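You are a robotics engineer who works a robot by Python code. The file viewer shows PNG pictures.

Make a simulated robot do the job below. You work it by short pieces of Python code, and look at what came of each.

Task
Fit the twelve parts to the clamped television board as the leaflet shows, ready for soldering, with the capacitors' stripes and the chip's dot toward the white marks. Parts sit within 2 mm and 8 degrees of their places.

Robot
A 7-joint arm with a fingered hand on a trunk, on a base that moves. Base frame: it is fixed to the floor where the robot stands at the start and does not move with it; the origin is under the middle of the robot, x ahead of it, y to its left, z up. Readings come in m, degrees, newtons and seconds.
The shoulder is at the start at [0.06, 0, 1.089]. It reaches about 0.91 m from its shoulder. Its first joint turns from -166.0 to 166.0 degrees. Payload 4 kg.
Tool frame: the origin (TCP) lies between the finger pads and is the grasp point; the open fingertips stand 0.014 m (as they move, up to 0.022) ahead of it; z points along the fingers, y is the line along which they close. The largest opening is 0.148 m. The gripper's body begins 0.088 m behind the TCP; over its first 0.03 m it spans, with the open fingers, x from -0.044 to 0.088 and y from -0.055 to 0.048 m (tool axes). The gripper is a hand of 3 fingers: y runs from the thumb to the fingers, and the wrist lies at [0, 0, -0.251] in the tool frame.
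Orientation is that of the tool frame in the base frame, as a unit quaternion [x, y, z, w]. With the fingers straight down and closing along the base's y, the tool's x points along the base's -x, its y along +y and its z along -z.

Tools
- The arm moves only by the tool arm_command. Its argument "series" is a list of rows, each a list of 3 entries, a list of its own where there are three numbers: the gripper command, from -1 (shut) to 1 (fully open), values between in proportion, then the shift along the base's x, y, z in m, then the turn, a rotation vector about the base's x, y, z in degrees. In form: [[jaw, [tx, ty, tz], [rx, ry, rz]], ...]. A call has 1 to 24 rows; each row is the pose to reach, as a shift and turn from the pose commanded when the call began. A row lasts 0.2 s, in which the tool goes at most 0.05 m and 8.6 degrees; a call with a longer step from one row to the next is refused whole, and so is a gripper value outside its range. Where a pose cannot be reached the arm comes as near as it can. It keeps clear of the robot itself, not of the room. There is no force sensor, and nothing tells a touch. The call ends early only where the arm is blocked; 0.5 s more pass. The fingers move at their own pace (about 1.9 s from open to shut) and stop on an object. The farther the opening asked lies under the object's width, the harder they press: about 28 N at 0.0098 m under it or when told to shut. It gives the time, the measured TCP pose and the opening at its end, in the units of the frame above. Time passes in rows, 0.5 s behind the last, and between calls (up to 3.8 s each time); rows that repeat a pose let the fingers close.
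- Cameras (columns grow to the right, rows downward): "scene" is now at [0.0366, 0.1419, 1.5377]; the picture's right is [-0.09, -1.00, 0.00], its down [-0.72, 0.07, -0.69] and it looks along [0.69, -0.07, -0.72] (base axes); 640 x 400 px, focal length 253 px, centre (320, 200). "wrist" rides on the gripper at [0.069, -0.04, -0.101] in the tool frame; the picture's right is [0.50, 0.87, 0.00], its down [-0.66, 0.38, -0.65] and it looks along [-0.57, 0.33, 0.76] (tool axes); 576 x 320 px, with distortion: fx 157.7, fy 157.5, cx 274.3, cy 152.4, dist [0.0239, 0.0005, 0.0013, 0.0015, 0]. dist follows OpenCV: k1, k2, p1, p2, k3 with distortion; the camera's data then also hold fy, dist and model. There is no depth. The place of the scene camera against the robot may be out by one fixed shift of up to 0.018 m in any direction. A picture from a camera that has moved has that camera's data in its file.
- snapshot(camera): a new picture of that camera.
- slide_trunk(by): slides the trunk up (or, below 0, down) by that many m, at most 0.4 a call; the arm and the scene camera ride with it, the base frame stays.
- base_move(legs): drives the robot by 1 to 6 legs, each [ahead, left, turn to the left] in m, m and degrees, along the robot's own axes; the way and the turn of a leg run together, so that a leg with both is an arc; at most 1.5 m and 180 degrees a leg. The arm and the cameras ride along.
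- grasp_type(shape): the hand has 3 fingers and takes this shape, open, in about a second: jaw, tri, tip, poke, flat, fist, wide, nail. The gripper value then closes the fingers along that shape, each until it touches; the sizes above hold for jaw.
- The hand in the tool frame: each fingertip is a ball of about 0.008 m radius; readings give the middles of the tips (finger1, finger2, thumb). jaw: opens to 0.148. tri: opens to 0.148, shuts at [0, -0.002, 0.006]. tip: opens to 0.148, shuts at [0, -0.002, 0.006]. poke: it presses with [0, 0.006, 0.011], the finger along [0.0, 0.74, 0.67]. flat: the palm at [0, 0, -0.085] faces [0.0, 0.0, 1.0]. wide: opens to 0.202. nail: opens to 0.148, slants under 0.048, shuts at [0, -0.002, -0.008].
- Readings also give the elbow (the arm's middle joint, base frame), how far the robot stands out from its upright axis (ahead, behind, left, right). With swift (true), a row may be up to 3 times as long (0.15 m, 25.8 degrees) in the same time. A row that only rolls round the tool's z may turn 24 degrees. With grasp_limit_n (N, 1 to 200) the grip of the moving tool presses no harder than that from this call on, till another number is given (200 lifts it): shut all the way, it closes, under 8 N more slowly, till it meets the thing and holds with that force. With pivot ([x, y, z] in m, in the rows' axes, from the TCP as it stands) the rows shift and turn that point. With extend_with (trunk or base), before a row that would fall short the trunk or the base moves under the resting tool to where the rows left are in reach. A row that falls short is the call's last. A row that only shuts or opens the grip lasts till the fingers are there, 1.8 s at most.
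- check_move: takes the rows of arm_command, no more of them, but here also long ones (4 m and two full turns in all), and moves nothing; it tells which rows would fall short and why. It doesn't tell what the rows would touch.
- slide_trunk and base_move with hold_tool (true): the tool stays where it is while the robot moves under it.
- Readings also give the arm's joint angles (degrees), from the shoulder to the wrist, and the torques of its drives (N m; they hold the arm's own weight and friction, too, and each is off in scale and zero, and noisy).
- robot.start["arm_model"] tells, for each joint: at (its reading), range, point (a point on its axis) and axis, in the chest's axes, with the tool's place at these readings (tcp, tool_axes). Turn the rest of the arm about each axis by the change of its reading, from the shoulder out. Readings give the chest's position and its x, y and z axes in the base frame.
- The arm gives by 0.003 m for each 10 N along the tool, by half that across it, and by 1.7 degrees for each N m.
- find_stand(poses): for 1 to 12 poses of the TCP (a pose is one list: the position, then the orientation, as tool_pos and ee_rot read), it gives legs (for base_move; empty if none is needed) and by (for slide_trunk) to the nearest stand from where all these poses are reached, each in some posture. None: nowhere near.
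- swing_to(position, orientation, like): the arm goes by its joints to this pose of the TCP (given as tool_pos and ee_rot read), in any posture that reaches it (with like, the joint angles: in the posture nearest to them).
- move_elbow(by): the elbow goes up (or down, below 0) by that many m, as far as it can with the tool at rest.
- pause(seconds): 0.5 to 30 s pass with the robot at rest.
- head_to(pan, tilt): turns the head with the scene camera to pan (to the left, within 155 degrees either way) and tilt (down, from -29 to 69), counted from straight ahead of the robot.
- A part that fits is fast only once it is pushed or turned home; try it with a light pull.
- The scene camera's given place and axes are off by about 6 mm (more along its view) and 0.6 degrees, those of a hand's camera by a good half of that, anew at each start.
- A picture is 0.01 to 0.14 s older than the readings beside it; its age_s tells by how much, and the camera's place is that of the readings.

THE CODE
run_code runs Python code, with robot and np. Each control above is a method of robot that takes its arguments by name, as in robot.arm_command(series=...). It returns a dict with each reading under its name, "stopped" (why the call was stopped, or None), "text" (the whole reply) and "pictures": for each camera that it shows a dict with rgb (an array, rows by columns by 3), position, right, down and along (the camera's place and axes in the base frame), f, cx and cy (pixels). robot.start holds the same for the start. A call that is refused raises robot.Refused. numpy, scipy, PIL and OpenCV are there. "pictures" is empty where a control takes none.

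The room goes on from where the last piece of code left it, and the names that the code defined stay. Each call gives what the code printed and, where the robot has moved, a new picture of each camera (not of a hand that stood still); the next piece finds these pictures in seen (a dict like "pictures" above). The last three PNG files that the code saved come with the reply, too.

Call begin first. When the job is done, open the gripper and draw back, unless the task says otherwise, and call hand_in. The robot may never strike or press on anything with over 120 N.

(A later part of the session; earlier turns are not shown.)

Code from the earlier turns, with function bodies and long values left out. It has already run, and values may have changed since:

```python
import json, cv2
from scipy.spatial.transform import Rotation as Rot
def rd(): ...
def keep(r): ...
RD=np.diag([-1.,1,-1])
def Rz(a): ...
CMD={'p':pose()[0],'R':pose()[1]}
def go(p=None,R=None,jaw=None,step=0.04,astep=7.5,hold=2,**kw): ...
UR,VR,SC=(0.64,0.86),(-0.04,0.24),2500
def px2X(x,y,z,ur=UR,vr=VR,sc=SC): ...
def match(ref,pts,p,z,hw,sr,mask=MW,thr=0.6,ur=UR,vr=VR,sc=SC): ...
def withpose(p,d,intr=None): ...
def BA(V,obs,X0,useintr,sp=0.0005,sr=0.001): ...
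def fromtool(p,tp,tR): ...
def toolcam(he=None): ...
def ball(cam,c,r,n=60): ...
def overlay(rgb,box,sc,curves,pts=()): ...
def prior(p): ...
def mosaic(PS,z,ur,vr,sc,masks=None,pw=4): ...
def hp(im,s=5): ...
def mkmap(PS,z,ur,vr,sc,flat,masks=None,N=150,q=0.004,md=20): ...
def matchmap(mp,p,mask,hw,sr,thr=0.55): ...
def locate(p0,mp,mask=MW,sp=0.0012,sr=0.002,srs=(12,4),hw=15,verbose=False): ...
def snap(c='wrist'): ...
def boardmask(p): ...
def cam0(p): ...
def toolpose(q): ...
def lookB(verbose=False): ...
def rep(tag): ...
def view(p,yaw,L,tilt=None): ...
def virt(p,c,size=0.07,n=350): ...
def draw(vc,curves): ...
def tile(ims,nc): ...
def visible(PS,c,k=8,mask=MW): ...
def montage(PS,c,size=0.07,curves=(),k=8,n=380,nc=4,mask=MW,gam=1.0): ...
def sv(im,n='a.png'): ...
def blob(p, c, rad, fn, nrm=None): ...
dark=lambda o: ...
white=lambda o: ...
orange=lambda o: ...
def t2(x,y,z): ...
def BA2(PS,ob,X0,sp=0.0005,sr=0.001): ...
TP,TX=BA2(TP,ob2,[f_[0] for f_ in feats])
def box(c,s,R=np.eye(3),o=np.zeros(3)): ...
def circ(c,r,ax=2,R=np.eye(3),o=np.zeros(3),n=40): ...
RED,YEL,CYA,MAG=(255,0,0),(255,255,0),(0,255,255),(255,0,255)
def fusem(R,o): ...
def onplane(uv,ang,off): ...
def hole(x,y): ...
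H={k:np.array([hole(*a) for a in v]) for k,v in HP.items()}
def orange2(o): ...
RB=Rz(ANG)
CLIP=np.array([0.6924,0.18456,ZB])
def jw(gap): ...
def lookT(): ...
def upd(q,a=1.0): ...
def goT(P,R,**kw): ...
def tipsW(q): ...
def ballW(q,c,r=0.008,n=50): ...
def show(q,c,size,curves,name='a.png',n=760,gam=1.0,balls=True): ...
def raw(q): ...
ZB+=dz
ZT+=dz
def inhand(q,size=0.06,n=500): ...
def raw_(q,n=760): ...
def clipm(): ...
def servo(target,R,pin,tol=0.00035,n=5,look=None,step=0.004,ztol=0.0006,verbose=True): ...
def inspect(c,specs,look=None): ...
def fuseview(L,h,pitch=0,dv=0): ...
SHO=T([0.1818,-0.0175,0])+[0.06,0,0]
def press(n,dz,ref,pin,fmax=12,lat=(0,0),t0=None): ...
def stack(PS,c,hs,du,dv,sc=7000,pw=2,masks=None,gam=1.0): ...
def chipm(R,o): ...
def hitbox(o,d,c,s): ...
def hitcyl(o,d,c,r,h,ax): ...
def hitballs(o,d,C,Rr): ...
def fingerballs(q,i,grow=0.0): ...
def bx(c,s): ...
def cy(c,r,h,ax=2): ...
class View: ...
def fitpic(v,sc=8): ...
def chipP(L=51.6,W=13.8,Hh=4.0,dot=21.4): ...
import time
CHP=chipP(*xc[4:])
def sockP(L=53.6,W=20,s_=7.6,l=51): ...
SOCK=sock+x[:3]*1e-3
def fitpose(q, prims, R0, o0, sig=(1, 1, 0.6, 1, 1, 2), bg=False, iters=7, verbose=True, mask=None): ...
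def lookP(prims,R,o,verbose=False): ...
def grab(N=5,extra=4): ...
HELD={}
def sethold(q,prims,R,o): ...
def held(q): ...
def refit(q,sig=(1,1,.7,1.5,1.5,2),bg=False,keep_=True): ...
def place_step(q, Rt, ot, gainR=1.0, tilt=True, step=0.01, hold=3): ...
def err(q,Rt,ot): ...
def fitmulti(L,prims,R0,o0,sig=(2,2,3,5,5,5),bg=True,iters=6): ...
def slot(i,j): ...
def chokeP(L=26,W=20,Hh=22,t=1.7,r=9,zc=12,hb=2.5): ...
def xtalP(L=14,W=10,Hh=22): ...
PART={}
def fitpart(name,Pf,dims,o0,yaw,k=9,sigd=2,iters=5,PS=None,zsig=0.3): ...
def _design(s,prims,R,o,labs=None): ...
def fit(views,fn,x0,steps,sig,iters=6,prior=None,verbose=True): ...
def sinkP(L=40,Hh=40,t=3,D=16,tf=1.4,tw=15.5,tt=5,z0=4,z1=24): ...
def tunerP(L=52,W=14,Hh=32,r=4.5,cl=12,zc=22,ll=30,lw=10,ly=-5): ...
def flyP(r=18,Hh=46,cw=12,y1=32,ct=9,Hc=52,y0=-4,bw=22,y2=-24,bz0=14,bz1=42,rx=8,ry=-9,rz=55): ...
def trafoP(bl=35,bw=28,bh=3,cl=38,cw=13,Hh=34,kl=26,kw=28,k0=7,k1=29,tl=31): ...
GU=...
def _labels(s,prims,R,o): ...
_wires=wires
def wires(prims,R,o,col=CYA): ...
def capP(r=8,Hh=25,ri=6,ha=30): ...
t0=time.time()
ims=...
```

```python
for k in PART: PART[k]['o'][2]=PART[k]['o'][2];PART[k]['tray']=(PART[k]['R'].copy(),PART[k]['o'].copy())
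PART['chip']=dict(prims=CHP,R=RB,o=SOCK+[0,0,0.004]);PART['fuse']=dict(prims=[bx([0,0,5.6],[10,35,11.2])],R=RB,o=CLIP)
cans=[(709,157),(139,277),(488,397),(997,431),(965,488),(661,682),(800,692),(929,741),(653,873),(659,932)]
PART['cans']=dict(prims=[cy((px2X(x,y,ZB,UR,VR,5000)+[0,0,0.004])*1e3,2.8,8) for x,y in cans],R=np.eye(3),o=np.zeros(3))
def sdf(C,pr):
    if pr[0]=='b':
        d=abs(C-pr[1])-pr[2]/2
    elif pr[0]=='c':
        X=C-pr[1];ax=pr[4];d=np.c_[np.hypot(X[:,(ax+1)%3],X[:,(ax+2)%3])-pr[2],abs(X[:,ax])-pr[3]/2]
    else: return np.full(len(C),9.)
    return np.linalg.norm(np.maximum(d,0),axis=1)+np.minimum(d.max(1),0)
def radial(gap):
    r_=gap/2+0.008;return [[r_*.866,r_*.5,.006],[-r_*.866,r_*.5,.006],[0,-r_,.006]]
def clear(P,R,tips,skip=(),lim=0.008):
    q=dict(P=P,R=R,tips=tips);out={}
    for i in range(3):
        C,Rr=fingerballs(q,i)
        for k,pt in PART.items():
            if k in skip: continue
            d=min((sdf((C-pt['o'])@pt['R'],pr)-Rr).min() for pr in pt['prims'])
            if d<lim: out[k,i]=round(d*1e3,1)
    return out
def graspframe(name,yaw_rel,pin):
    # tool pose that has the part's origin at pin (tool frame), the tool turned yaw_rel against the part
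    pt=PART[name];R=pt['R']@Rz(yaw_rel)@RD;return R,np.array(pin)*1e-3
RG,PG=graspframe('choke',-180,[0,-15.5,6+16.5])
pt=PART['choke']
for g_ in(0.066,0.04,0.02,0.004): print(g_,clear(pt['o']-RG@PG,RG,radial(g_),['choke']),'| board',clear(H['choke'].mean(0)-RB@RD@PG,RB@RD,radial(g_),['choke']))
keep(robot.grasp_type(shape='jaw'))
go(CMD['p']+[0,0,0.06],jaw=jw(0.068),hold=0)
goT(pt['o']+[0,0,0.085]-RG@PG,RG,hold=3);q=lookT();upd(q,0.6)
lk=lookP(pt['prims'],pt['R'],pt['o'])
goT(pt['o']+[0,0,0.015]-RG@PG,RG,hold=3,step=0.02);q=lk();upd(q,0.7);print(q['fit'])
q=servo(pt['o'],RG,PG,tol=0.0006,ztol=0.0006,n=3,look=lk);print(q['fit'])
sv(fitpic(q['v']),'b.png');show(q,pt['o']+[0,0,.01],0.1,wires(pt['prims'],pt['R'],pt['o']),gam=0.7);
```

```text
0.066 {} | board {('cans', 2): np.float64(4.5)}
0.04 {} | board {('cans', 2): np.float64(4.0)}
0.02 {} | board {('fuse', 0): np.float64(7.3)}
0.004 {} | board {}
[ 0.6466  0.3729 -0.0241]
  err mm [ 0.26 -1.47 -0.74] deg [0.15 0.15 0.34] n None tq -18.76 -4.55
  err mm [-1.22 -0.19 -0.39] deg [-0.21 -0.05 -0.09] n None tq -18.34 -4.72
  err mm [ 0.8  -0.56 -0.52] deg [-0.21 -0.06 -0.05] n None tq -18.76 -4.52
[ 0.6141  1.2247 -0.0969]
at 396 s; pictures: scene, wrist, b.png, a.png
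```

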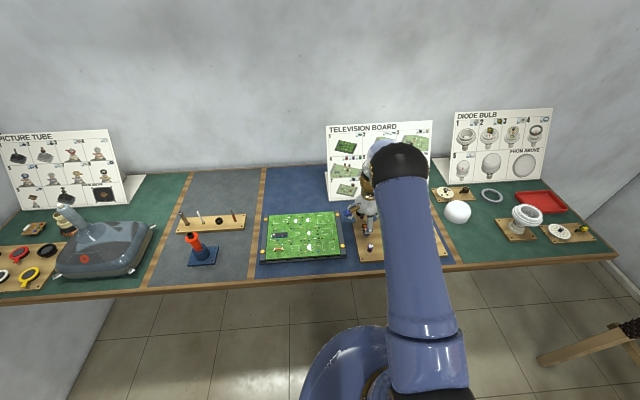

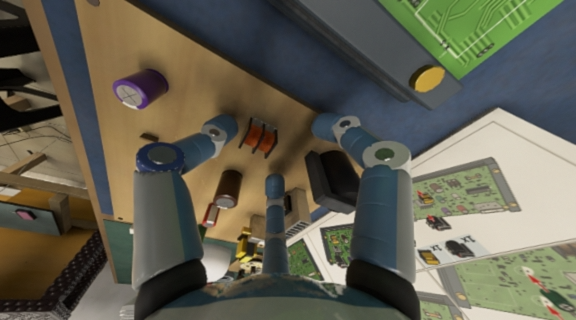

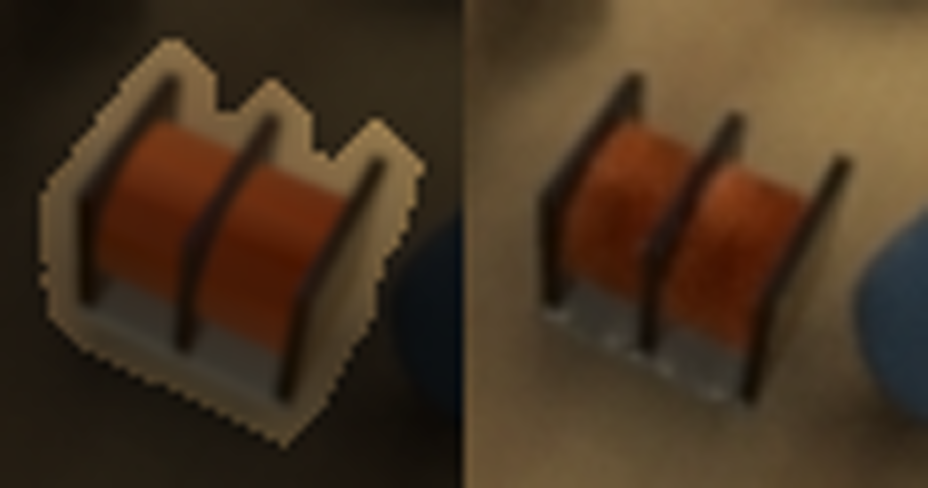

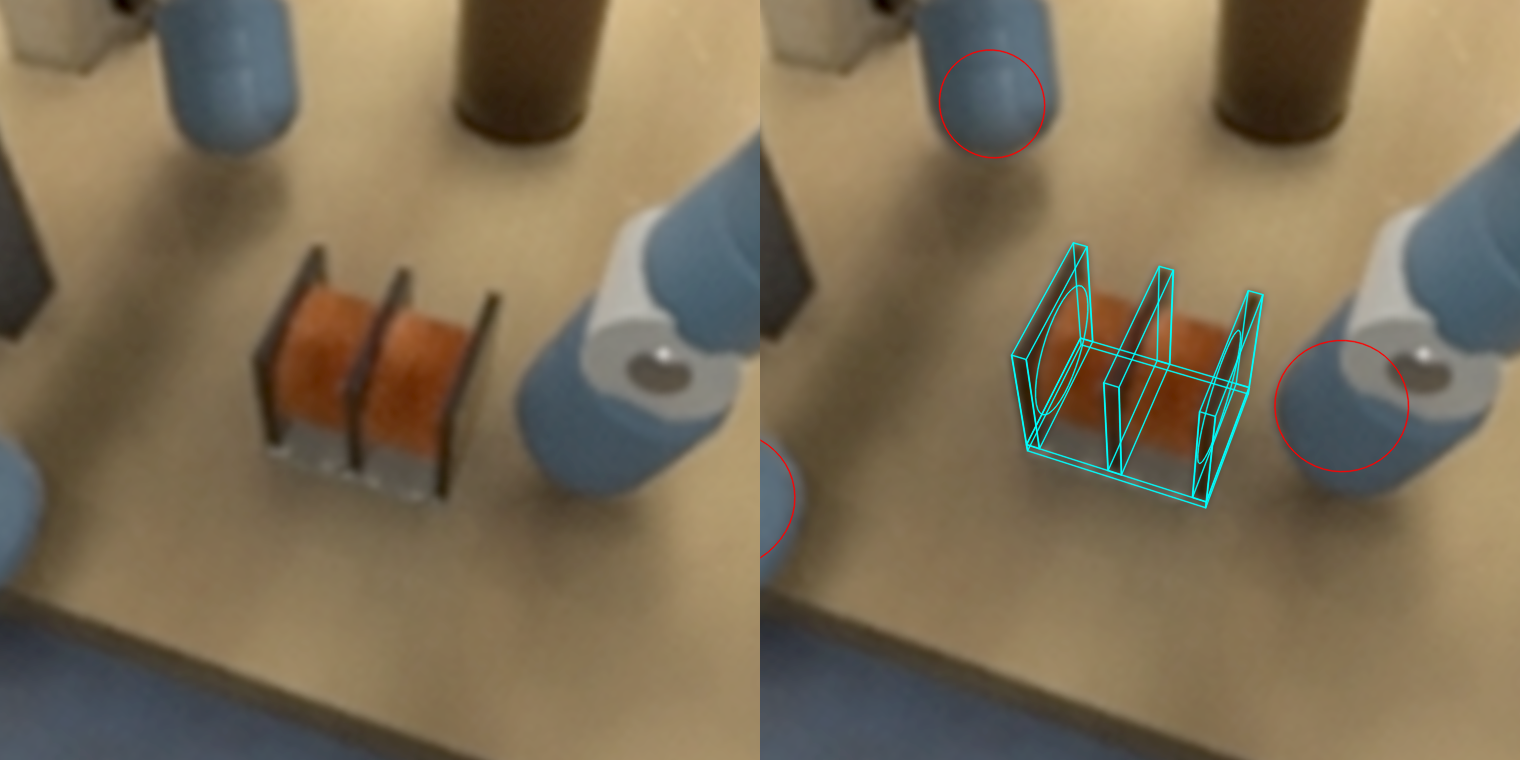

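```python
sethold(q,pt['prims'],pt['R'],pt['o']);print(HELD['o'])
ims=[]
for g_ in(0.059,0.054,0.049,0.04):
    go(jaw=jw(g_),hold=3,grasp_limit_n=4);q=lookT();print(g_,rd()['finger_gap'],(np.array(q['tips'])*1e3).round(1).tolist(),q['tq'])
    v=refit(q,(1,1,.4,3,3,2),keep_=False);ims.append(virt(q,held(q)[1]+[0,0,.01],0.08,500)['rgb'])
    if q['tips'][2][1]>-0.033: break
sv(tile(ims,2))
```

```text
[ 0.0005 -0.0163  0.022 ]
0.059 0.0571 [[31.2, 18.3, 6.2], [-31.8, 18.2, 5.8], [0.4, -37.8, 5.7]] [0.21, -18.37, -1.08, -4.64, -0.01, 0.05, -0.02]
fit [ 0.91  0.12  0.16 -0.3   0.39 -0.11] sd [0.2  0.28 0.27 1.02 0.6  0.48] rms 5.54 it 2
   in hand [  0.69 -15.4   21.81] part rpy [ 0.39  0.3  89.58]
0.054 0.052 [[29.9, 17.1, 6.6], [-29.6, 16.6, 5.8], [0.3, -35.1, 6.4]] [0.2, -18.18, -0.94, -4.67, 0.03, -0.02, -0.04]
fit [1.02 0.09 0.14 0.27 0.95 0.24] sd [0.23 0.3  0.28 1.21 0.71 0.56] rms 5.37 it 2
   in hand [  0.66 -15.3   21.84] part rpy [ 0.96 -0.26 89.93]
0.049 0.0493 [[28.3, 15.5, 5.0], [-26.4, 16.2, 5.6], [-0.1, -33.3, 6.0]] [0.24, -17.98, -0.96, -4.81, 0.08, -0.17, 0.0]
fit [ 1.48 -0.05 -0.15  2.02 -2.69  1.6 ] sd [0.26 0.31 0.33 1.51 0.91 0.81] rms 10.53 it 2
   in hand [  0.53 -14.84  22.12] part rpy [-2.67 -2.03 91.33]
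0.04 0.0437 [[21.3, 11.9, 4.4], [-20.6, 11.7, 3.8], [0.5, -29.3, 4.9]] [0.05, -17.99, -0.89, -5.2, 0.13, -0.6, -0.03]
fit [-0.7  -0.49 -0.02  1.03  2.56  0.28] sd [0.34 0.35 0.34 1.6  1.1  0.84] rms 11.09 it 2
   in hand [  0.04 -17.01  21.99] part rpy [ 2.68 -1.08 89.98]
at 401 s; pictures: scene, wrist, a.png
```

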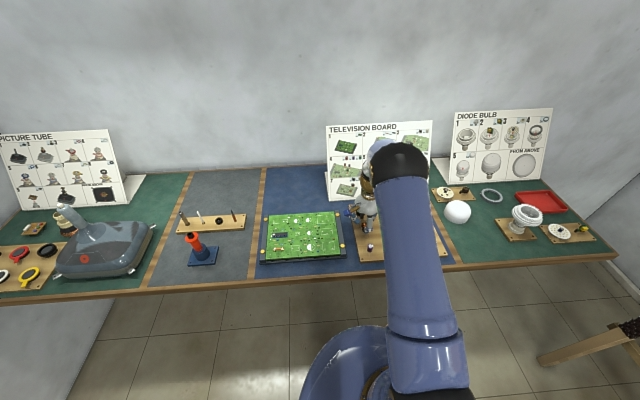

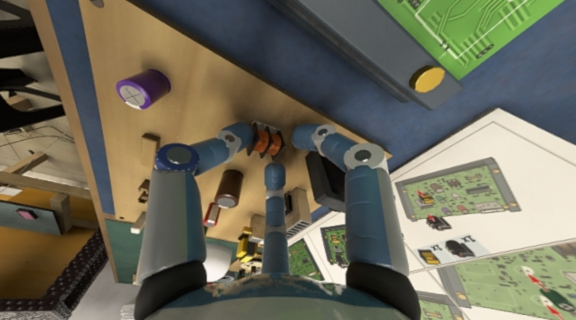

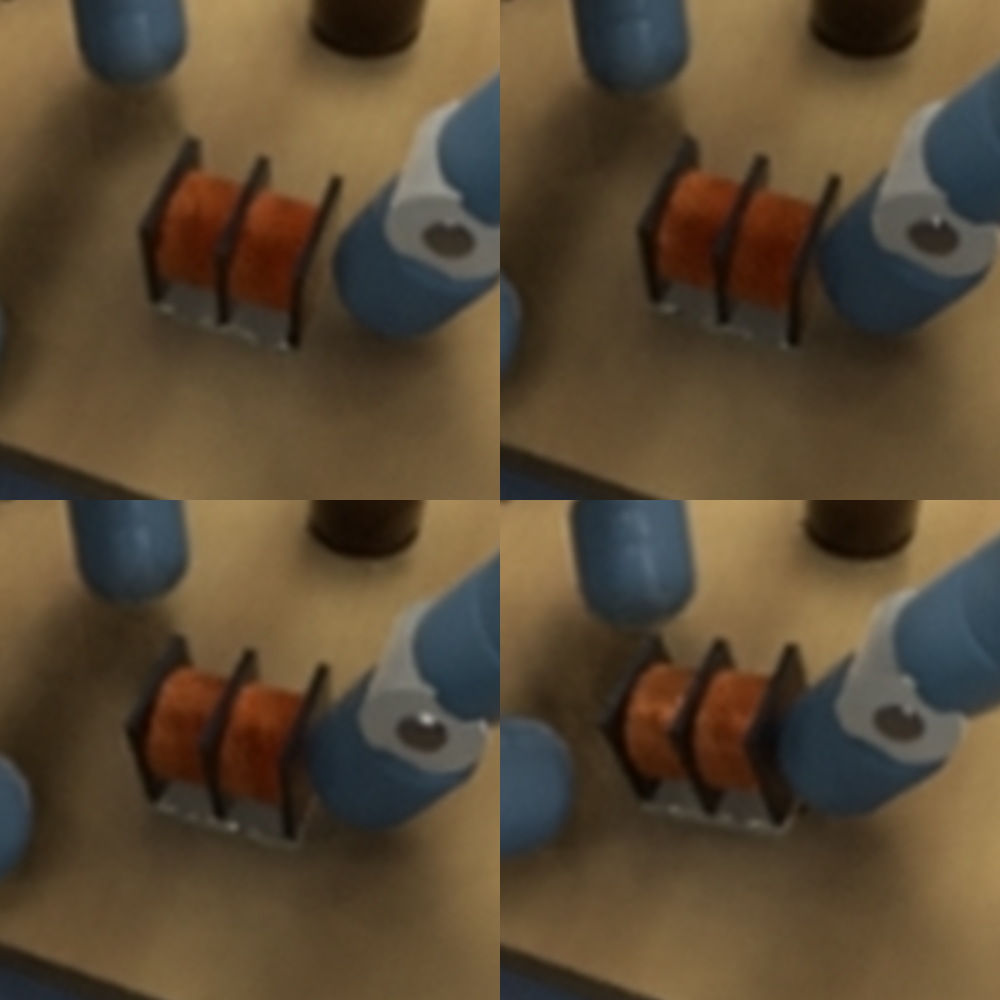

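```python
go(jaw=jw(0.054),hold=2);go(jaw=jw(0.068),hold=2)
go(CMD['p']+[0,0,0.03],step=0.01,hold=2);L=[lookT()]
RG,PG=graspframe('choke',-90,[0,-4.0,6+15.5])
goT(pt['o']+[0,0,0.045]-RG@PG,RG@Rz(45),hold=3);L.append(lookT())
goT(pt['o']+[0,0,0.03]-RG@PG,RG,hold=3);L.append(lookT())
Rc,oc=fitmulti(L,pt['prims'],pt['R'],pt['o'],bg=False);print((oc-pt['o'])*1e3,Rot.from_matrix(Rc@pt['R'].T).as_rotvec(degrees=True))
sv(tile([draw(virt(q,pt['o']+[0,0,.01],0.06,500),wires(pt['prims'][:4],pt['R'],pt['o'])) for q in L],3))
```

```text
fit [0.82 0.23 0.14 0.2  1.28 0.16] sd [0.12 0.15 0.14 0.55 0.37 0.32] rms 6.57 it 2
[0.8214 0.2269 0.1361] [0.1951 1.2807 0.1554]
at 413 s; pictures: scene, wrist, a.png
```

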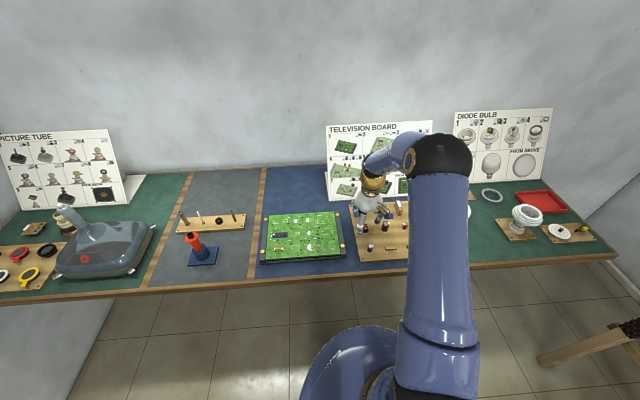

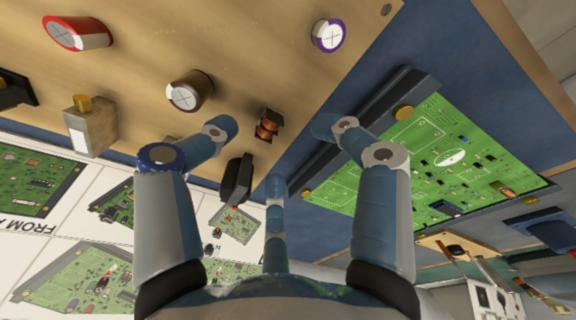

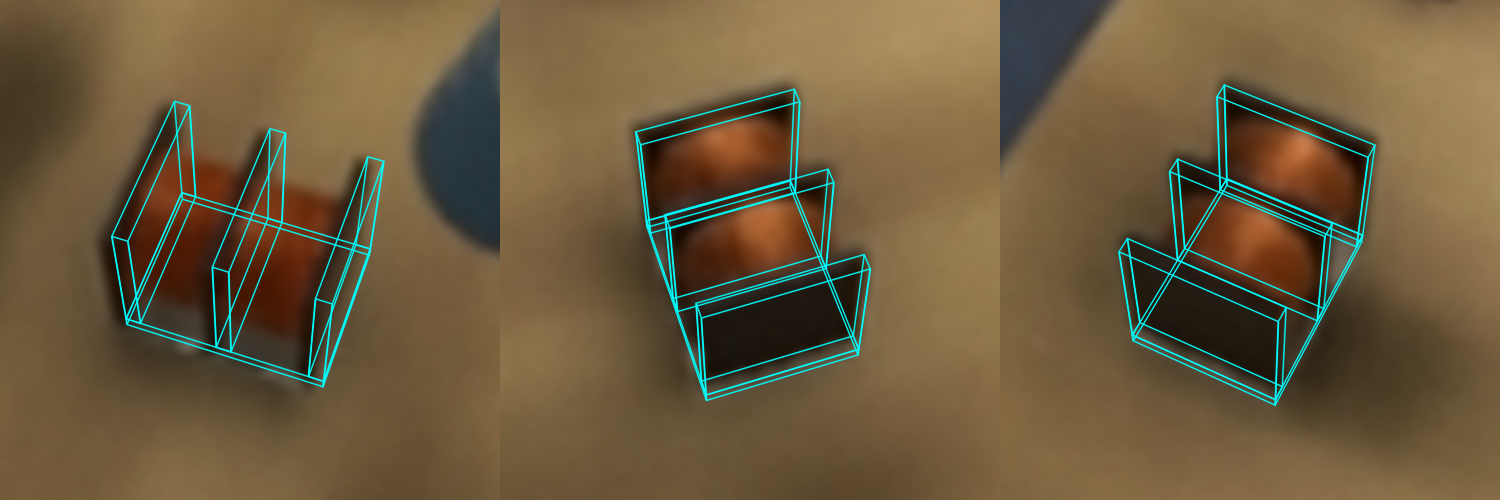

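```python
pt['o']=pt['o']+[0.0008,0.0001,0]
lk=lookP(pt['prims'],pt['R'],pt['o']);go(jaw=jw(0.042),hold=1)
print(clear(pt['o']-RG@PG,RG,radial(0.042)))
goT(pt['o']+[0,0,0.012]-RG@PG,RG,hold=3,step=0.01);q=lk();upd(q,0.7)
q=servo(pt['o'],RG,PG,tol=0.0007,ztol=0.0007,n=3,look=lk)
sethold(q,pt['prims'],pt['R'],pt['o']);print(HELD['o'])
ims=[]
def obs_(tag,sig=(1,1,.4,3,3,3),keep_=False,look=None,size=0.07,bg=False):
    q=(look or lookT)();print(tag,'t',rd()['t'],rd()['finger_gap'],(np.array(q['tips'])*1e3).round(1).tolist(),q['tq'][1],q['tq'][5])
    v=refit(q,sig,keep_=keep_,bg=bg);vc=virt(q,held(q)[1]+[0,0,.01],size,500);ims.append(vc['rgb']);return q
go(jaw=jw(0.032),hold=3,grasp_limit_n=2.5);q=obs_('.032')
go(jaw=jw(0.025),hold=4);q=obs_('.025')
keep(robot.pause(seconds=3));q=obs_('wait')
sv(tile(ims,3))
```

```text
{('choke', 0): np.float64(6.9), ('choke', 1): np.float64(6.9), ('choke', 2): np.float64(7.0)}
  err mm [0.74 0.04 0.65] deg [-0.07 -0.05 -0.08] n None tq -18.4 -4.49
  err mm [ 0.63 -0.01 -0.25] deg [-0.08 -0.04 -0.02] n None tq -17.96 -4.45
[ 0.0006 -0.004   0.0212]
.032 t 419.2 0.0323 [[21.6, 11.5, 4.9], [-21.3, 11.9, 6.0], [-0.1, -24.1, 6.3]] -17.88 0.05
fit [-0.59 -0.31  0.1  -1.07  1.78  0.41] sd [0.25 0.23 0.27 0.94 0.59 0.65] rms 6.01 it 2
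   in hand [ 1.21 -4.32 21.15] part rpy [ 1.76  1.1  90.11]
.025 t 420.6 0.0268 [[19.6, 11.0, 4.7], [-17.8, 9.7, 5.7], [-0.4, -20.3, 6.4]] -18.06 0.04
fit [-0.63 -0.12  0.19 -1.16  1.87  0.79] sd [0.29 0.27 0.28 1.21 0.66 0.78] rms 5.93 it 2
   in hand [ 1.26 -4.13 21.06] part rpy [ 1.86  1.18 90.5 ]
wait t 423.6 0.0268 [[19.6, 11.0, 4.7], [-17.8, 9.7, 5.7], [-0.4, -20.3, 6.4]] -17.97 0.05
fit [-0.72 -0.24  0.26 -1.58  1.91  0.72] sd [0.26 0.22 0.27 1.02 0.62 0.71] rms 6.5 it 2
   in hand [ 1.34 -4.26 20.99] part rpy [ 1.89  1.6  90.44]
at 424 s; pictures: scene, wrist, a.png
```

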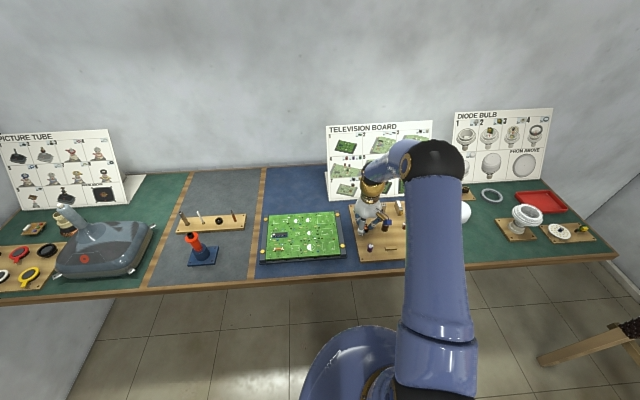

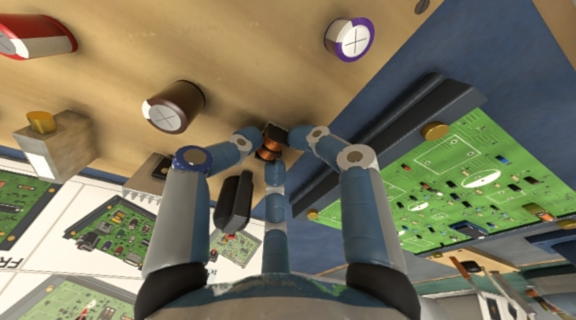

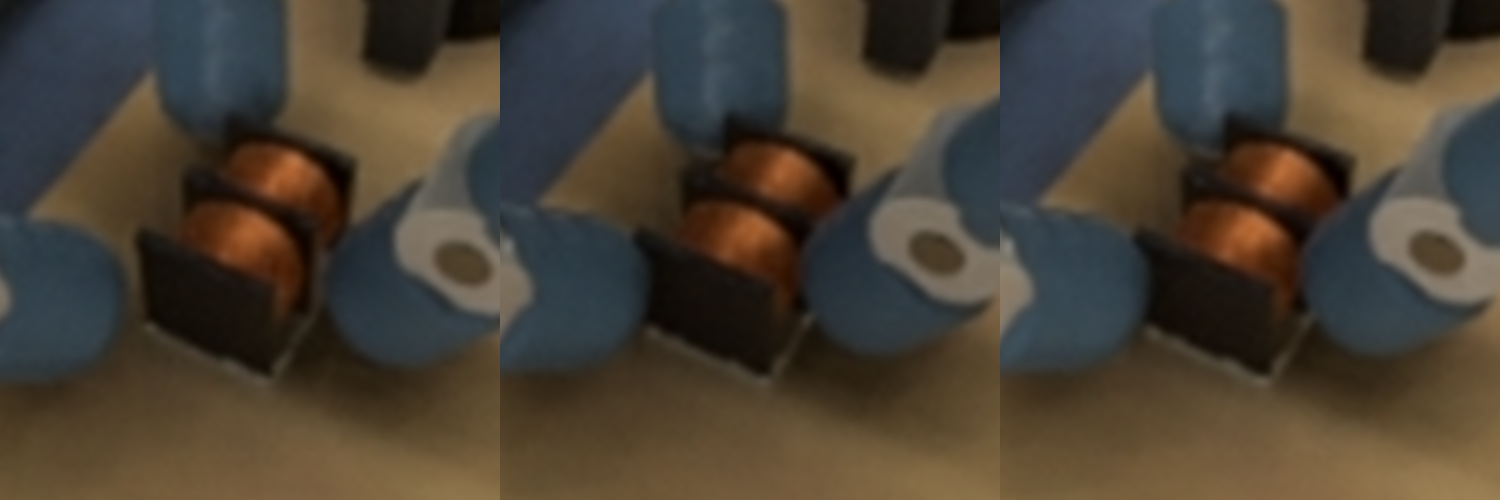

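```python
ims=[];sethold(q,pt['prims'],pt['R'],pt['o']);HELD['o']=np.array([0.0012,-0.0042,0.0211])
go(jaw=jw(0.020),hold=4);q=obs_('.020')
go(CMD['p']+[0,0,0.002],hold=3);q=obs_('lift')
keep(robot.pause(seconds=5));q=obs_('wait')
keep(robot.pause(seconds=5));q=obs_('wait')
sv(tile(ims,2))
```

```text
.020 t 424.8 0.0278 [[17.5, 11.4, 5.4], [-17.2, 10.1, 4.9], [-0.4, -20.3, 6.4]] -18.16 -0.04
fit [ 0.1  -0.04  0.37 -0.41  1.28 -0.48] sd [0.24 0.26 0.28 1.03 0.62 0.71] rms 5.96 it 2
   in hand [ 1.1  -4.24 20.73] part rpy [ 1.28  0.44 89.21]
lift t 425.7 0.0278 [[17.5, 9.9, 5.0], [-17.2, 10.1, 4.9], [-0.4, -20.3, 6.4]] -18.07 -0.01
fit [-0.14 -0.    0.44 -0.72  1.62  0.38] sd [0.21 0.22 0.27 1.03 0.57 0.71] rms 6.52 it 1
   in hand [ 1.34 -4.21 20.66] part rpy [ 1.64  0.78 90.07]
wait t 430.7 0.0268 [[17.5, 9.9, 5.0], [-18.2, 9.6, 5.7], [-0.4, -20.3, 6.4]] -18.12 0.05
fit [-0.37 -0.61  0.23 -2.57  2.55 -0.36] sd [0.23 0.22 0.26 1.02 0.56 0.64] rms 6.25 it 2
   in hand [ 1.56 -4.82 20.87] part rpy [ 2.52  2.66 89.37]
wait t 435.7 0.0267 [[17.5, 9.9, 5.0], [-18.2, 9.6, 5.7], [-0.6, -21.4, 5.6]] -18.05 0.04
fit [-0.19 -0.35 -0.12 -0.53  2.63  1.09] sd [0.24 0.24 0.27 1.01 0.62 0.69] rms 6.37 it 2
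   in hand [ 1.38 -4.56 21.23] part rpy [ 2.65  0.59 90.78]
at 436 s; pictures: scene, wrist, a.png
```

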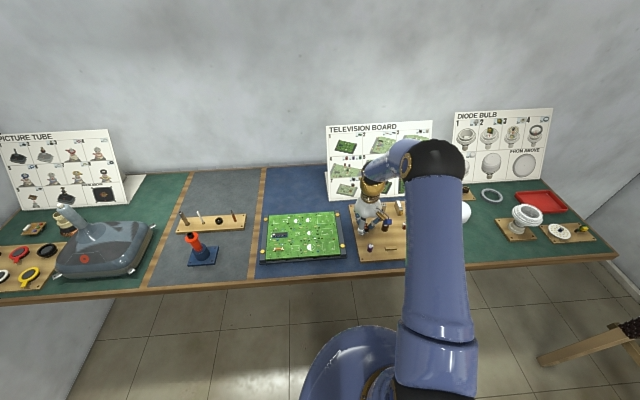

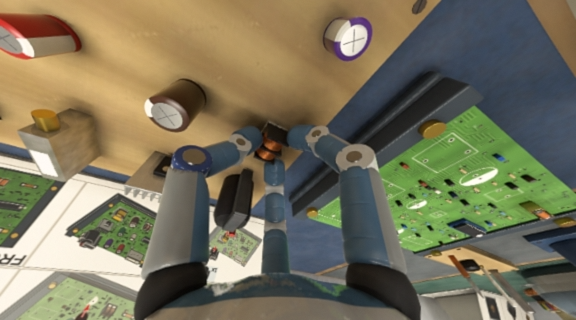

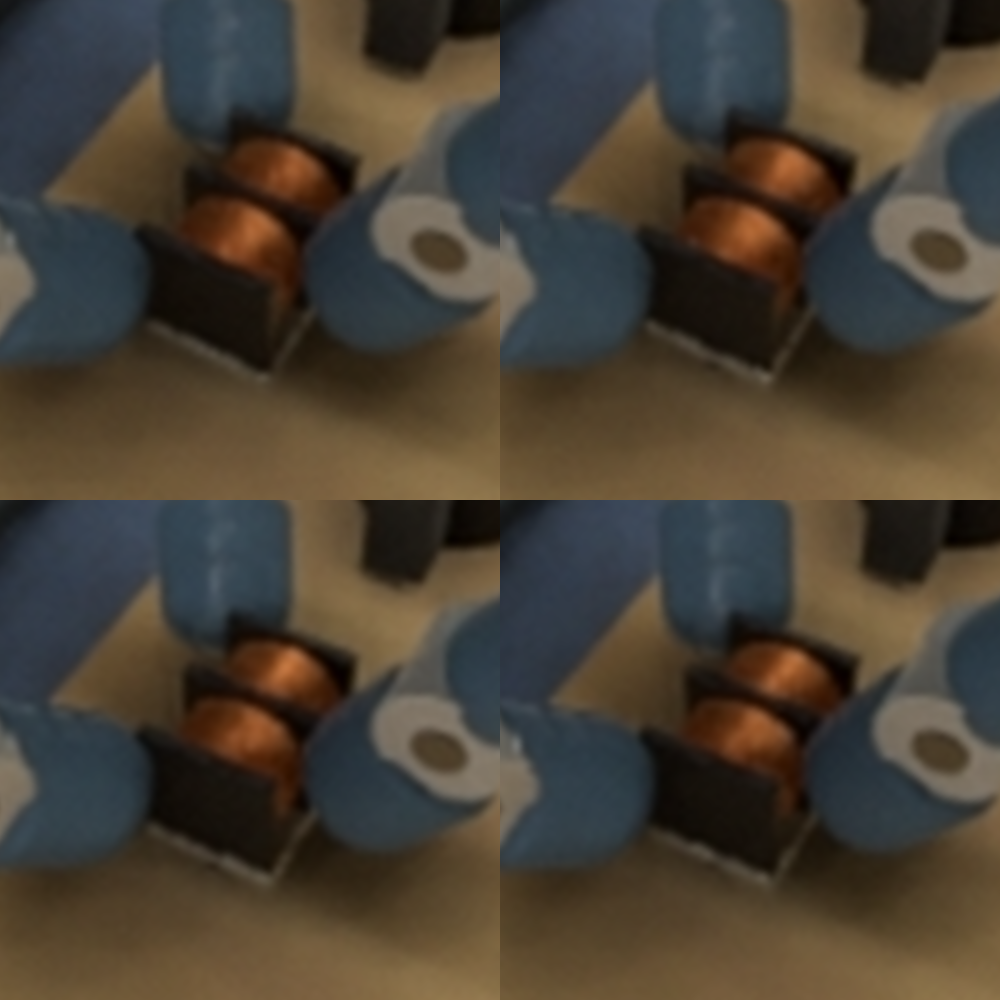

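```python
ims=[]
go(CMD['p']+[0,0,0.012],step=0.003,hold=2);q=obs_('out',size=0.08)
go(CMD['p']+[0.0,0,0.03],step=0.01,hold=2);q=obs_('out2',size=0.12)
a=virt(q,pt['o'],0.05,500)['rgb'];ims.append(a)
ims=[(255*(i/255.)**0.6).astype(np.uint8) for i in ims];sv(tile(ims,3))
```

```text
out t 437.3 0.0267 [[17.5, 9.9, 5.0], [-18.2, 9.6, 5.7], [-0.6, -21.4, 5.6]] -17.86 0.09
fit [-0.7  -0.66  0.37 -1.15  3.    0.6 ] sd [0.18 0.18 0.24 0.72 0.56 0.53] rms 6.69 it 2
   in hand [ 1.89 -4.87 20.73] part rpy [ 2.96  1.21 90.29]
out2 t 438.6 0.0271 [[19.1, 9.4, 4.6], [-18.2, 10.6, 5.0], [-0.6, -21.4, 5.6]] -17.04 0.11
fit [-0.36 -0.38  0.29 -0.93  2.04  0.37] sd [0.18 0.2  0.22 0.81 0.5  0.48] rms 8.38 it 1
   in hand [ 1.55 -4.59 20.81] part rpy [ 1.99  1.   90.03]
at 439 s; pictures: scene, wrist, a.png
```

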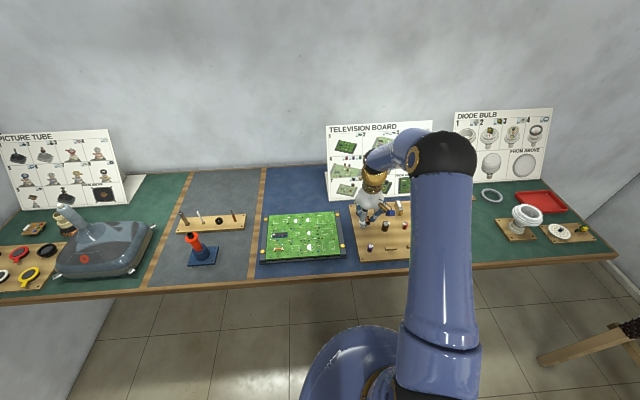

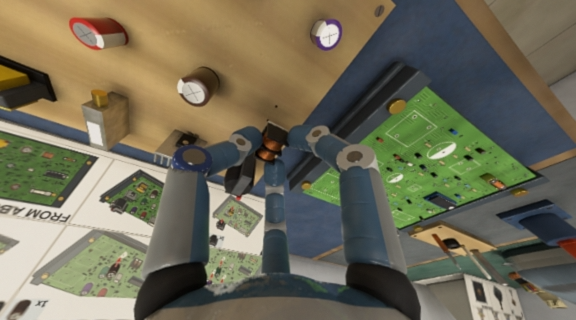

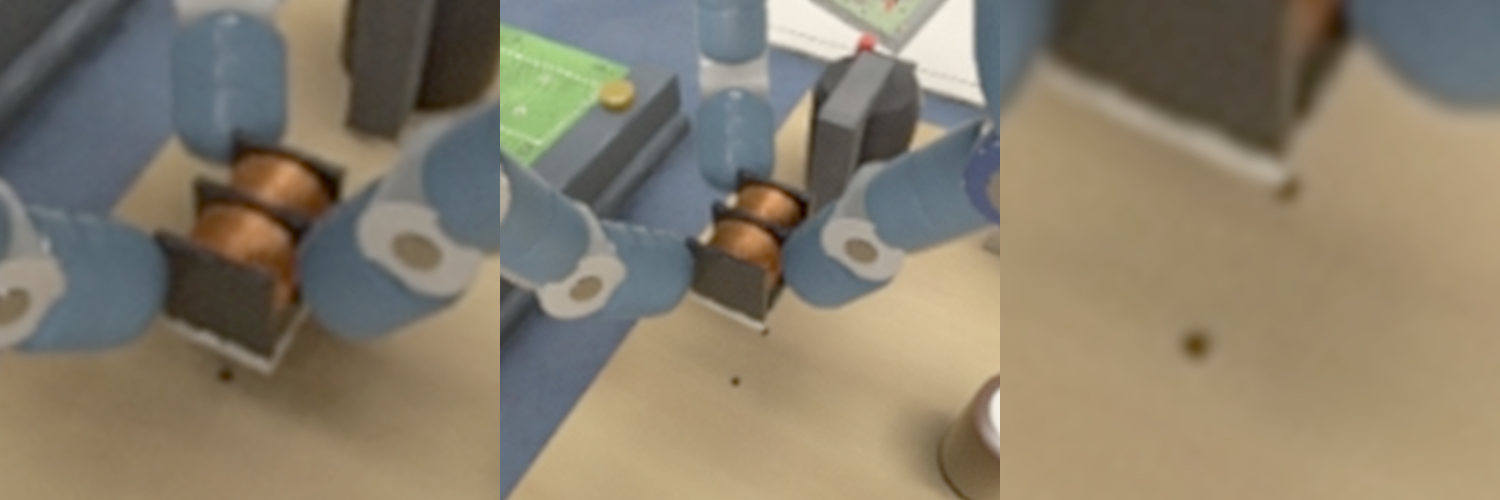

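```python
TG={k:H[k].mean(0) for k in('choke','xtal','red','purple','green','big')}
def meanhold(L):
    HELD['o']=np.mean([a[1] for a in L],0);HELD['R']=Rot.from_matrix([a[0] for a in L]).mean().as_matrix()
HS=[];H0=dict(HELD)
def meas(q,sig=(1,1,.35,3,3,3),bg=True,verbose=True):
    R,o=held(q);R2,o2,v=fitpose(q,HELD['prims'],R,o,sig,bg=bg,verbose=False,iters=5);q['v']=v;q['fR'],q['fo']=R2,o2
    h=(q['R'].T@R2,q['R'].T@(o2-q['P']))
    if verbose: print('   in hand',(h[1]*1e3).round(2),'vs held: deg',Rot.from_matrix(h[0]@HELD['R'].T).as_rotvec(degrees=True).round(1),'rms',round(v.rms,1))
    return h
Rt=RB@Rz(180);ot=TG['choke']
go(CMD['p']+[0,0,0.03],step=0.02,hold=0)
goT([0.70,0.02,0.875],RB@Rz(45)@RD,hold=0,step=0.03)
RG2=RB@Rz(90)@RD
for h in(0.035,0.022,0.012):
    goT(ot+[0,0,h]-RG2@HELD['o'],RG2,hold=3,step=0.02);q=lookB(True);upd(q);HS.append(meas(q))
meanhold(HS);print(HELD['o']);err(q,Rt,ot)
sv(fitpic(q['v']),'b.png');show(q,held(q)[1]+[0,0,0.005],0.07,wires(HELD['prims'],*held(q)),gam=0.6,balls=False);
```

```text
loc n 53 / 57 med 0.1 shift mm [-0.85 -1.5  -0.16] deg [-0.05  0.01 -0.02]
   in hand [ 1.35 -4.47 20.8 ] vs held: deg [ 0.8  1.3 -0.9] rms 6.2
loc n 59 / 60 med 0.12 shift mm [-0.8  -0.42 -0.28] deg [-0.03 -0.04 -0.02]
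   in hand [ 1.29 -4.44 20.78] vs held: deg [ 0.8  1.3 -0.9] rms 6.4
loc n 49 / 53 med 0.12 shift mm [ 0.51 -0.31  0.51] deg [-0.04  0.08  0.09]
   in hand [ 1.15 -4.52 20.78] vs held: deg [ 1.   1.  -0.7] rms 5.7
[ 0.0013 -0.0045  0.0208]
  part err mm [-0.15 -0.39 12.6 ] deg [-1.22 -0.56  1.11] tq -17.17 tips [[17.7, 9.9, 5.3], [-18.2, 10.6, 5.0], [-0.6, -21.4, 5.6]] t 444.9
at 445 s; pictures: scene, wrist, b.png, a.png
```

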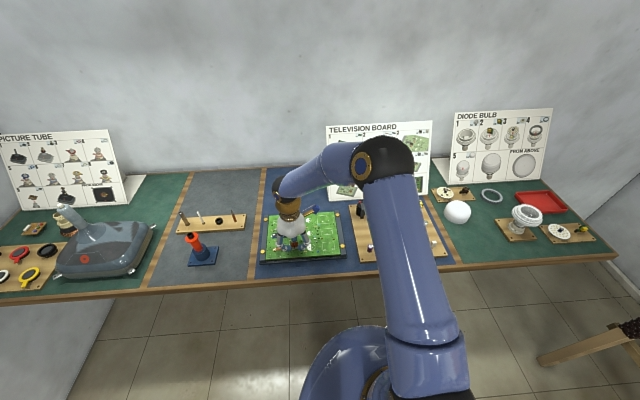

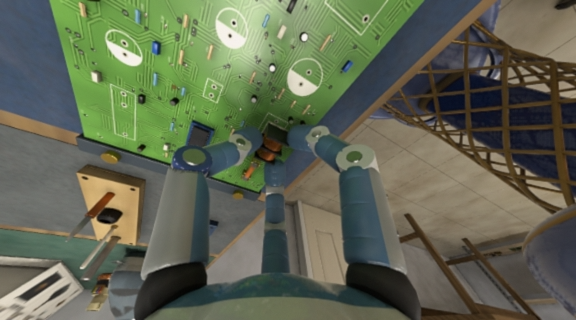

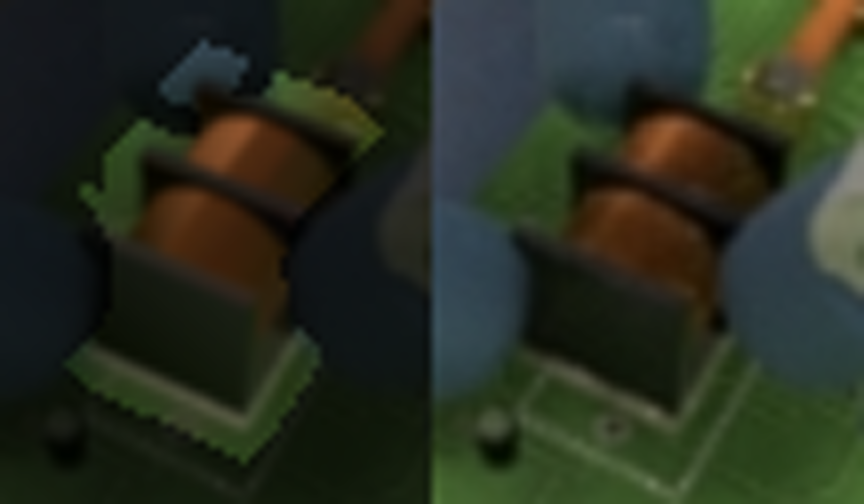

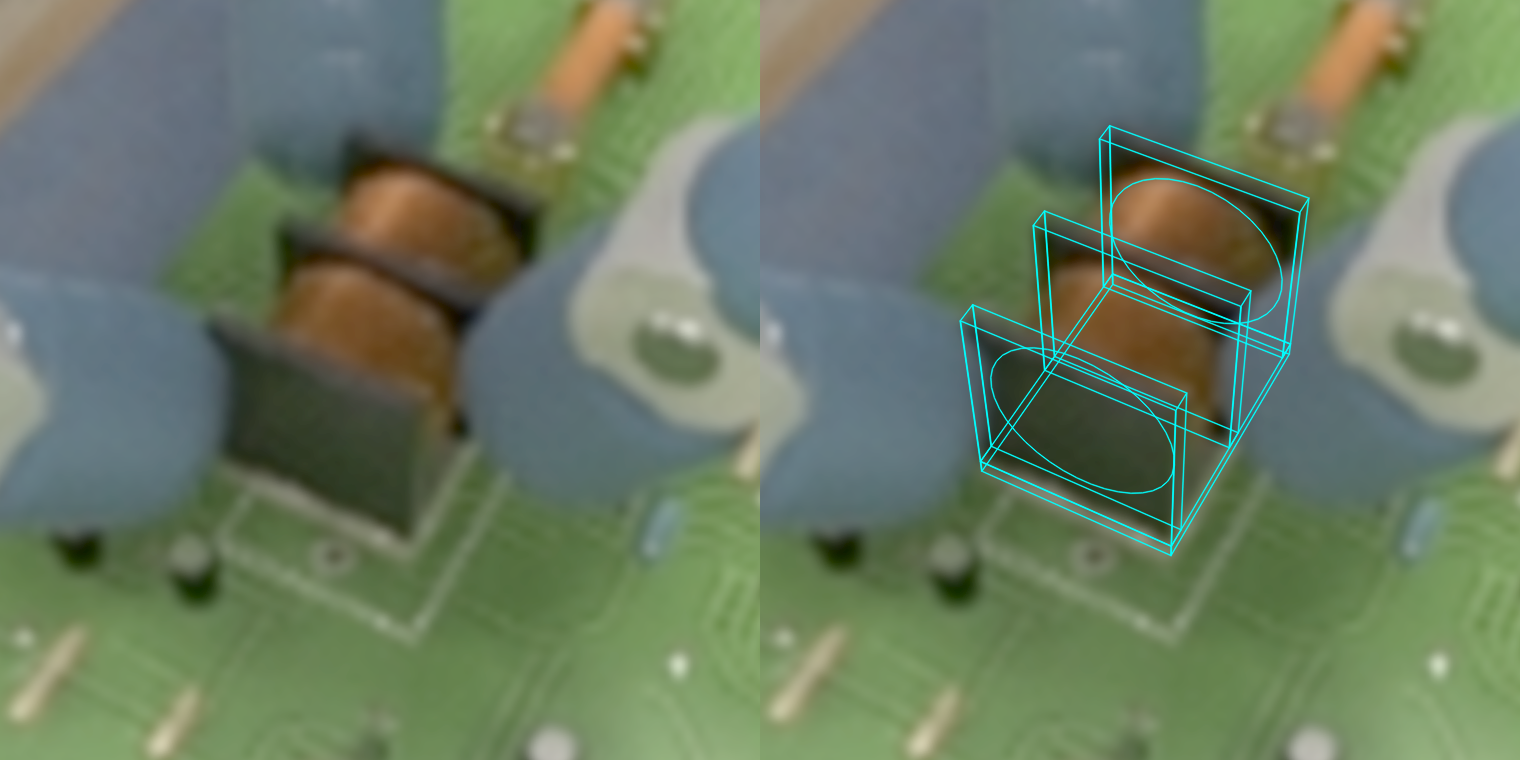

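```python
def align(q,Rt,ot,h,tol=0.3,n=6,atol=0.8,tilt=True):
    for k in range(n):
        place_step(q,Rt,ot+[0,0,h],tilt=tilt,hold=3,step=0.006);q=lookB();e,w=err(q,Rt,ot)
        if np.hypot(e[0],e[1])<tol and abs(w[2])<atol: break
    return q
def descend(q,Rt,ot,hs,fmax=2.5,gain=0.6,t0=None,sig=(1,1,1,3,3,3)):
    t0=q['tq'][1] if t0 is None else t0;lever=np.linalg.norm((q['P']-SHO)[:2]);R,o=held(q);zc=CMD['p'][2]-(o[2]-ot[2]);L=[]
    for h in hs:
        R,o=held(q);d=(ot-o)*gain;d[:2]*=np.hypot(d[0],d[1])>0.00015
        go([CMD['p'][0]+d[0],CMD['p'][1]+d[1],zc+h],hold=2);q=lookB();R,o=held(q);F=(q['tq'][1]-t0)/lever
        hh=meas(q,sig,verbose=False);L.append(q)
        print('cmd h %.1f'%(h*1e3),'by hand',((o-ot)*1e3).round(2),'F %.1f'%F,'| by picture',((q['fo']-ot)*1e3).round(2),Rot.from_matrix(q['fR']@Rt.T).as_rotvec(degrees=True).round(1),'tips z',(np.array(q['tips'])[:,2]*1e3).round(1),'n',q['n'])
        if F>fmax or np.linalg.norm(q['fo']-o)>0.0016: break
    return L
q=align(q,Rt,ot,0.0075)
L=descend(q,Rt,ot,np.arange(6.5,0.4,-1)*1e-3);q=L[-1]
sv(tile([virt(a,ot+[0,0,0.008],0.06,400)['rgb'] for a in L],4))
```

```text
part err mm [0.33 0.58 8.21] deg [ 0.1  -0.2  -0.17] tq -16.43 tips [[17.7, 9.9, 5.3], [-18.2, 10.6, 5.0], [-0.4, -19.8, 6.2]] t 445.8
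  part err mm [0.33 0.04 7.75] deg [ 0.07 -0.25 -0.16] tq -15.69 tips [[17.7, 9.9, 5.3], [-18.2, 10.6, 5.0], [-0.4, -19.8, 6.2]] t 446.7
  part err mm [0.07 0.22 7.16] deg [0.09 0.19 0.32] tq -15.74 tips [[17.7, 9.9, 5.3], [-18.2, 10.6, 5.0], [0.1, -20.0, 4.8]] t 447.6
cmd h 6.5 by hand [-0.09  0.04  6.97] F 1.0 | by picture [0.19 0.06 8.12] [-0.9 -0.9 -0.1] tips z [5.3 6.4 4.8] n 46
cmd h 5.5 by hand [-0.12  0.01  5.84] F 1.2 | by picture [0.12 0.23 7.83] [-1.  -1.6  0.1] tips z [5.3 6.4 4.8] n 49
at 449 s; pictures: scene, wrist, a.png
```

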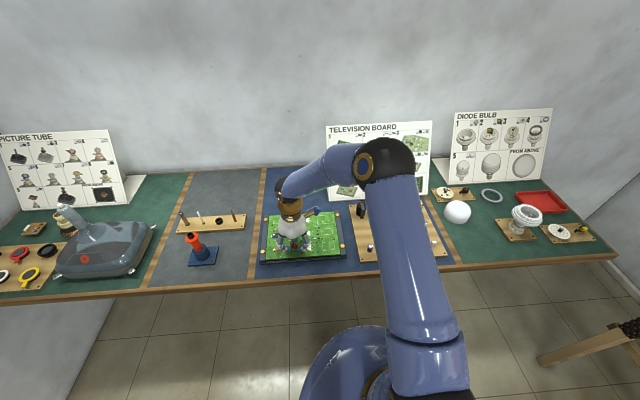

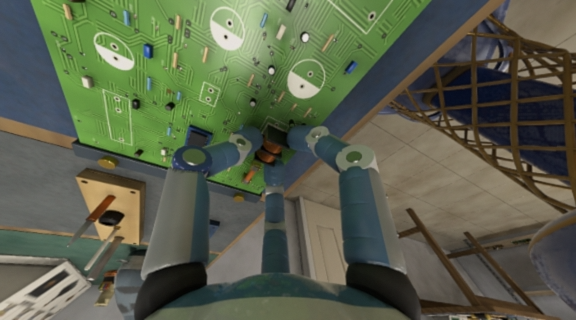

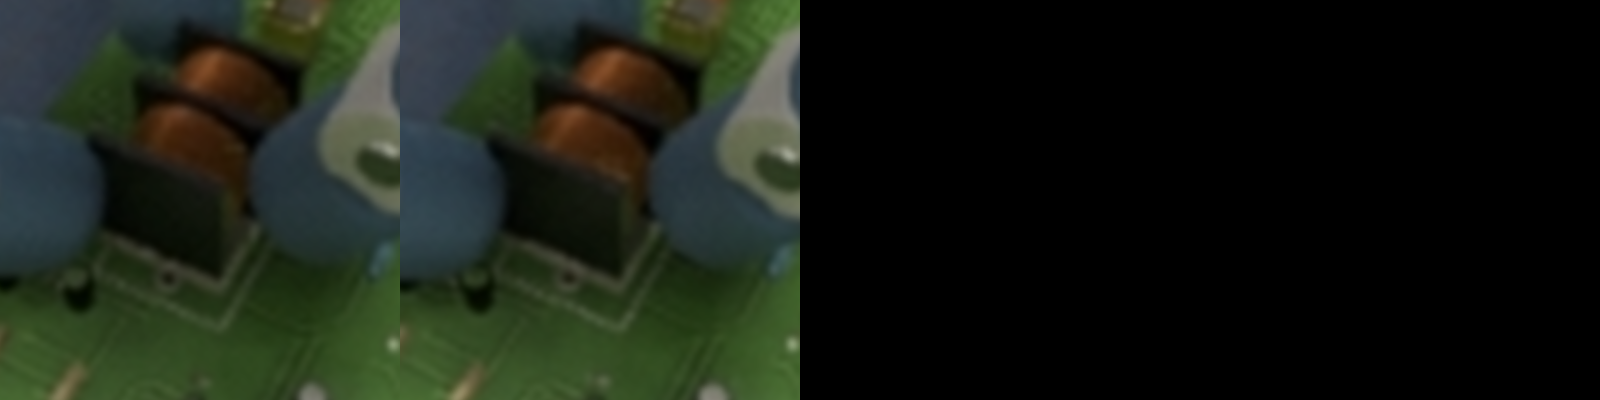

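```python
hn=H['choke'][1]
def zoomhole(q,hn,size=0.03,n=700,gam=0.6,extra=()):
    vc=virt(q,hn+[0,0,0.003],size,n);vc['rgb']=(255*np.clip(vc['rgb']/255.*1.6,0,1)**gam).astype(np.uint8)
    return np.hstack([vc['rgb'],draw(vc,[(circ(hn,0.001),RED),(np.array([hn,hn+[0,0,0.008]]),YEL)]+list(extra))])
a=zoomhole(q,hn)
go(CMD['p']+[0,0,0.006],hold=3);q=lookB();hh=meas(q,(1,1,1.5,3,3,3));print(q['tq'],(q['fo']-ot)*1e3)
b=zoomhole(q,hn);sv(np.vstack([a,b]))
```

```text
in hand [ 1.2  -4.68 18.73] vs held: deg [ 0.1  0.2 -0.1] rms 5.7
[0.14, -16.66, 3.02, -4.09, 0.0, 0.0, -0.04] [ 0.2215 -0.5005 12.3139]
at 450 s; pictures: scene, wrist, a.png
```

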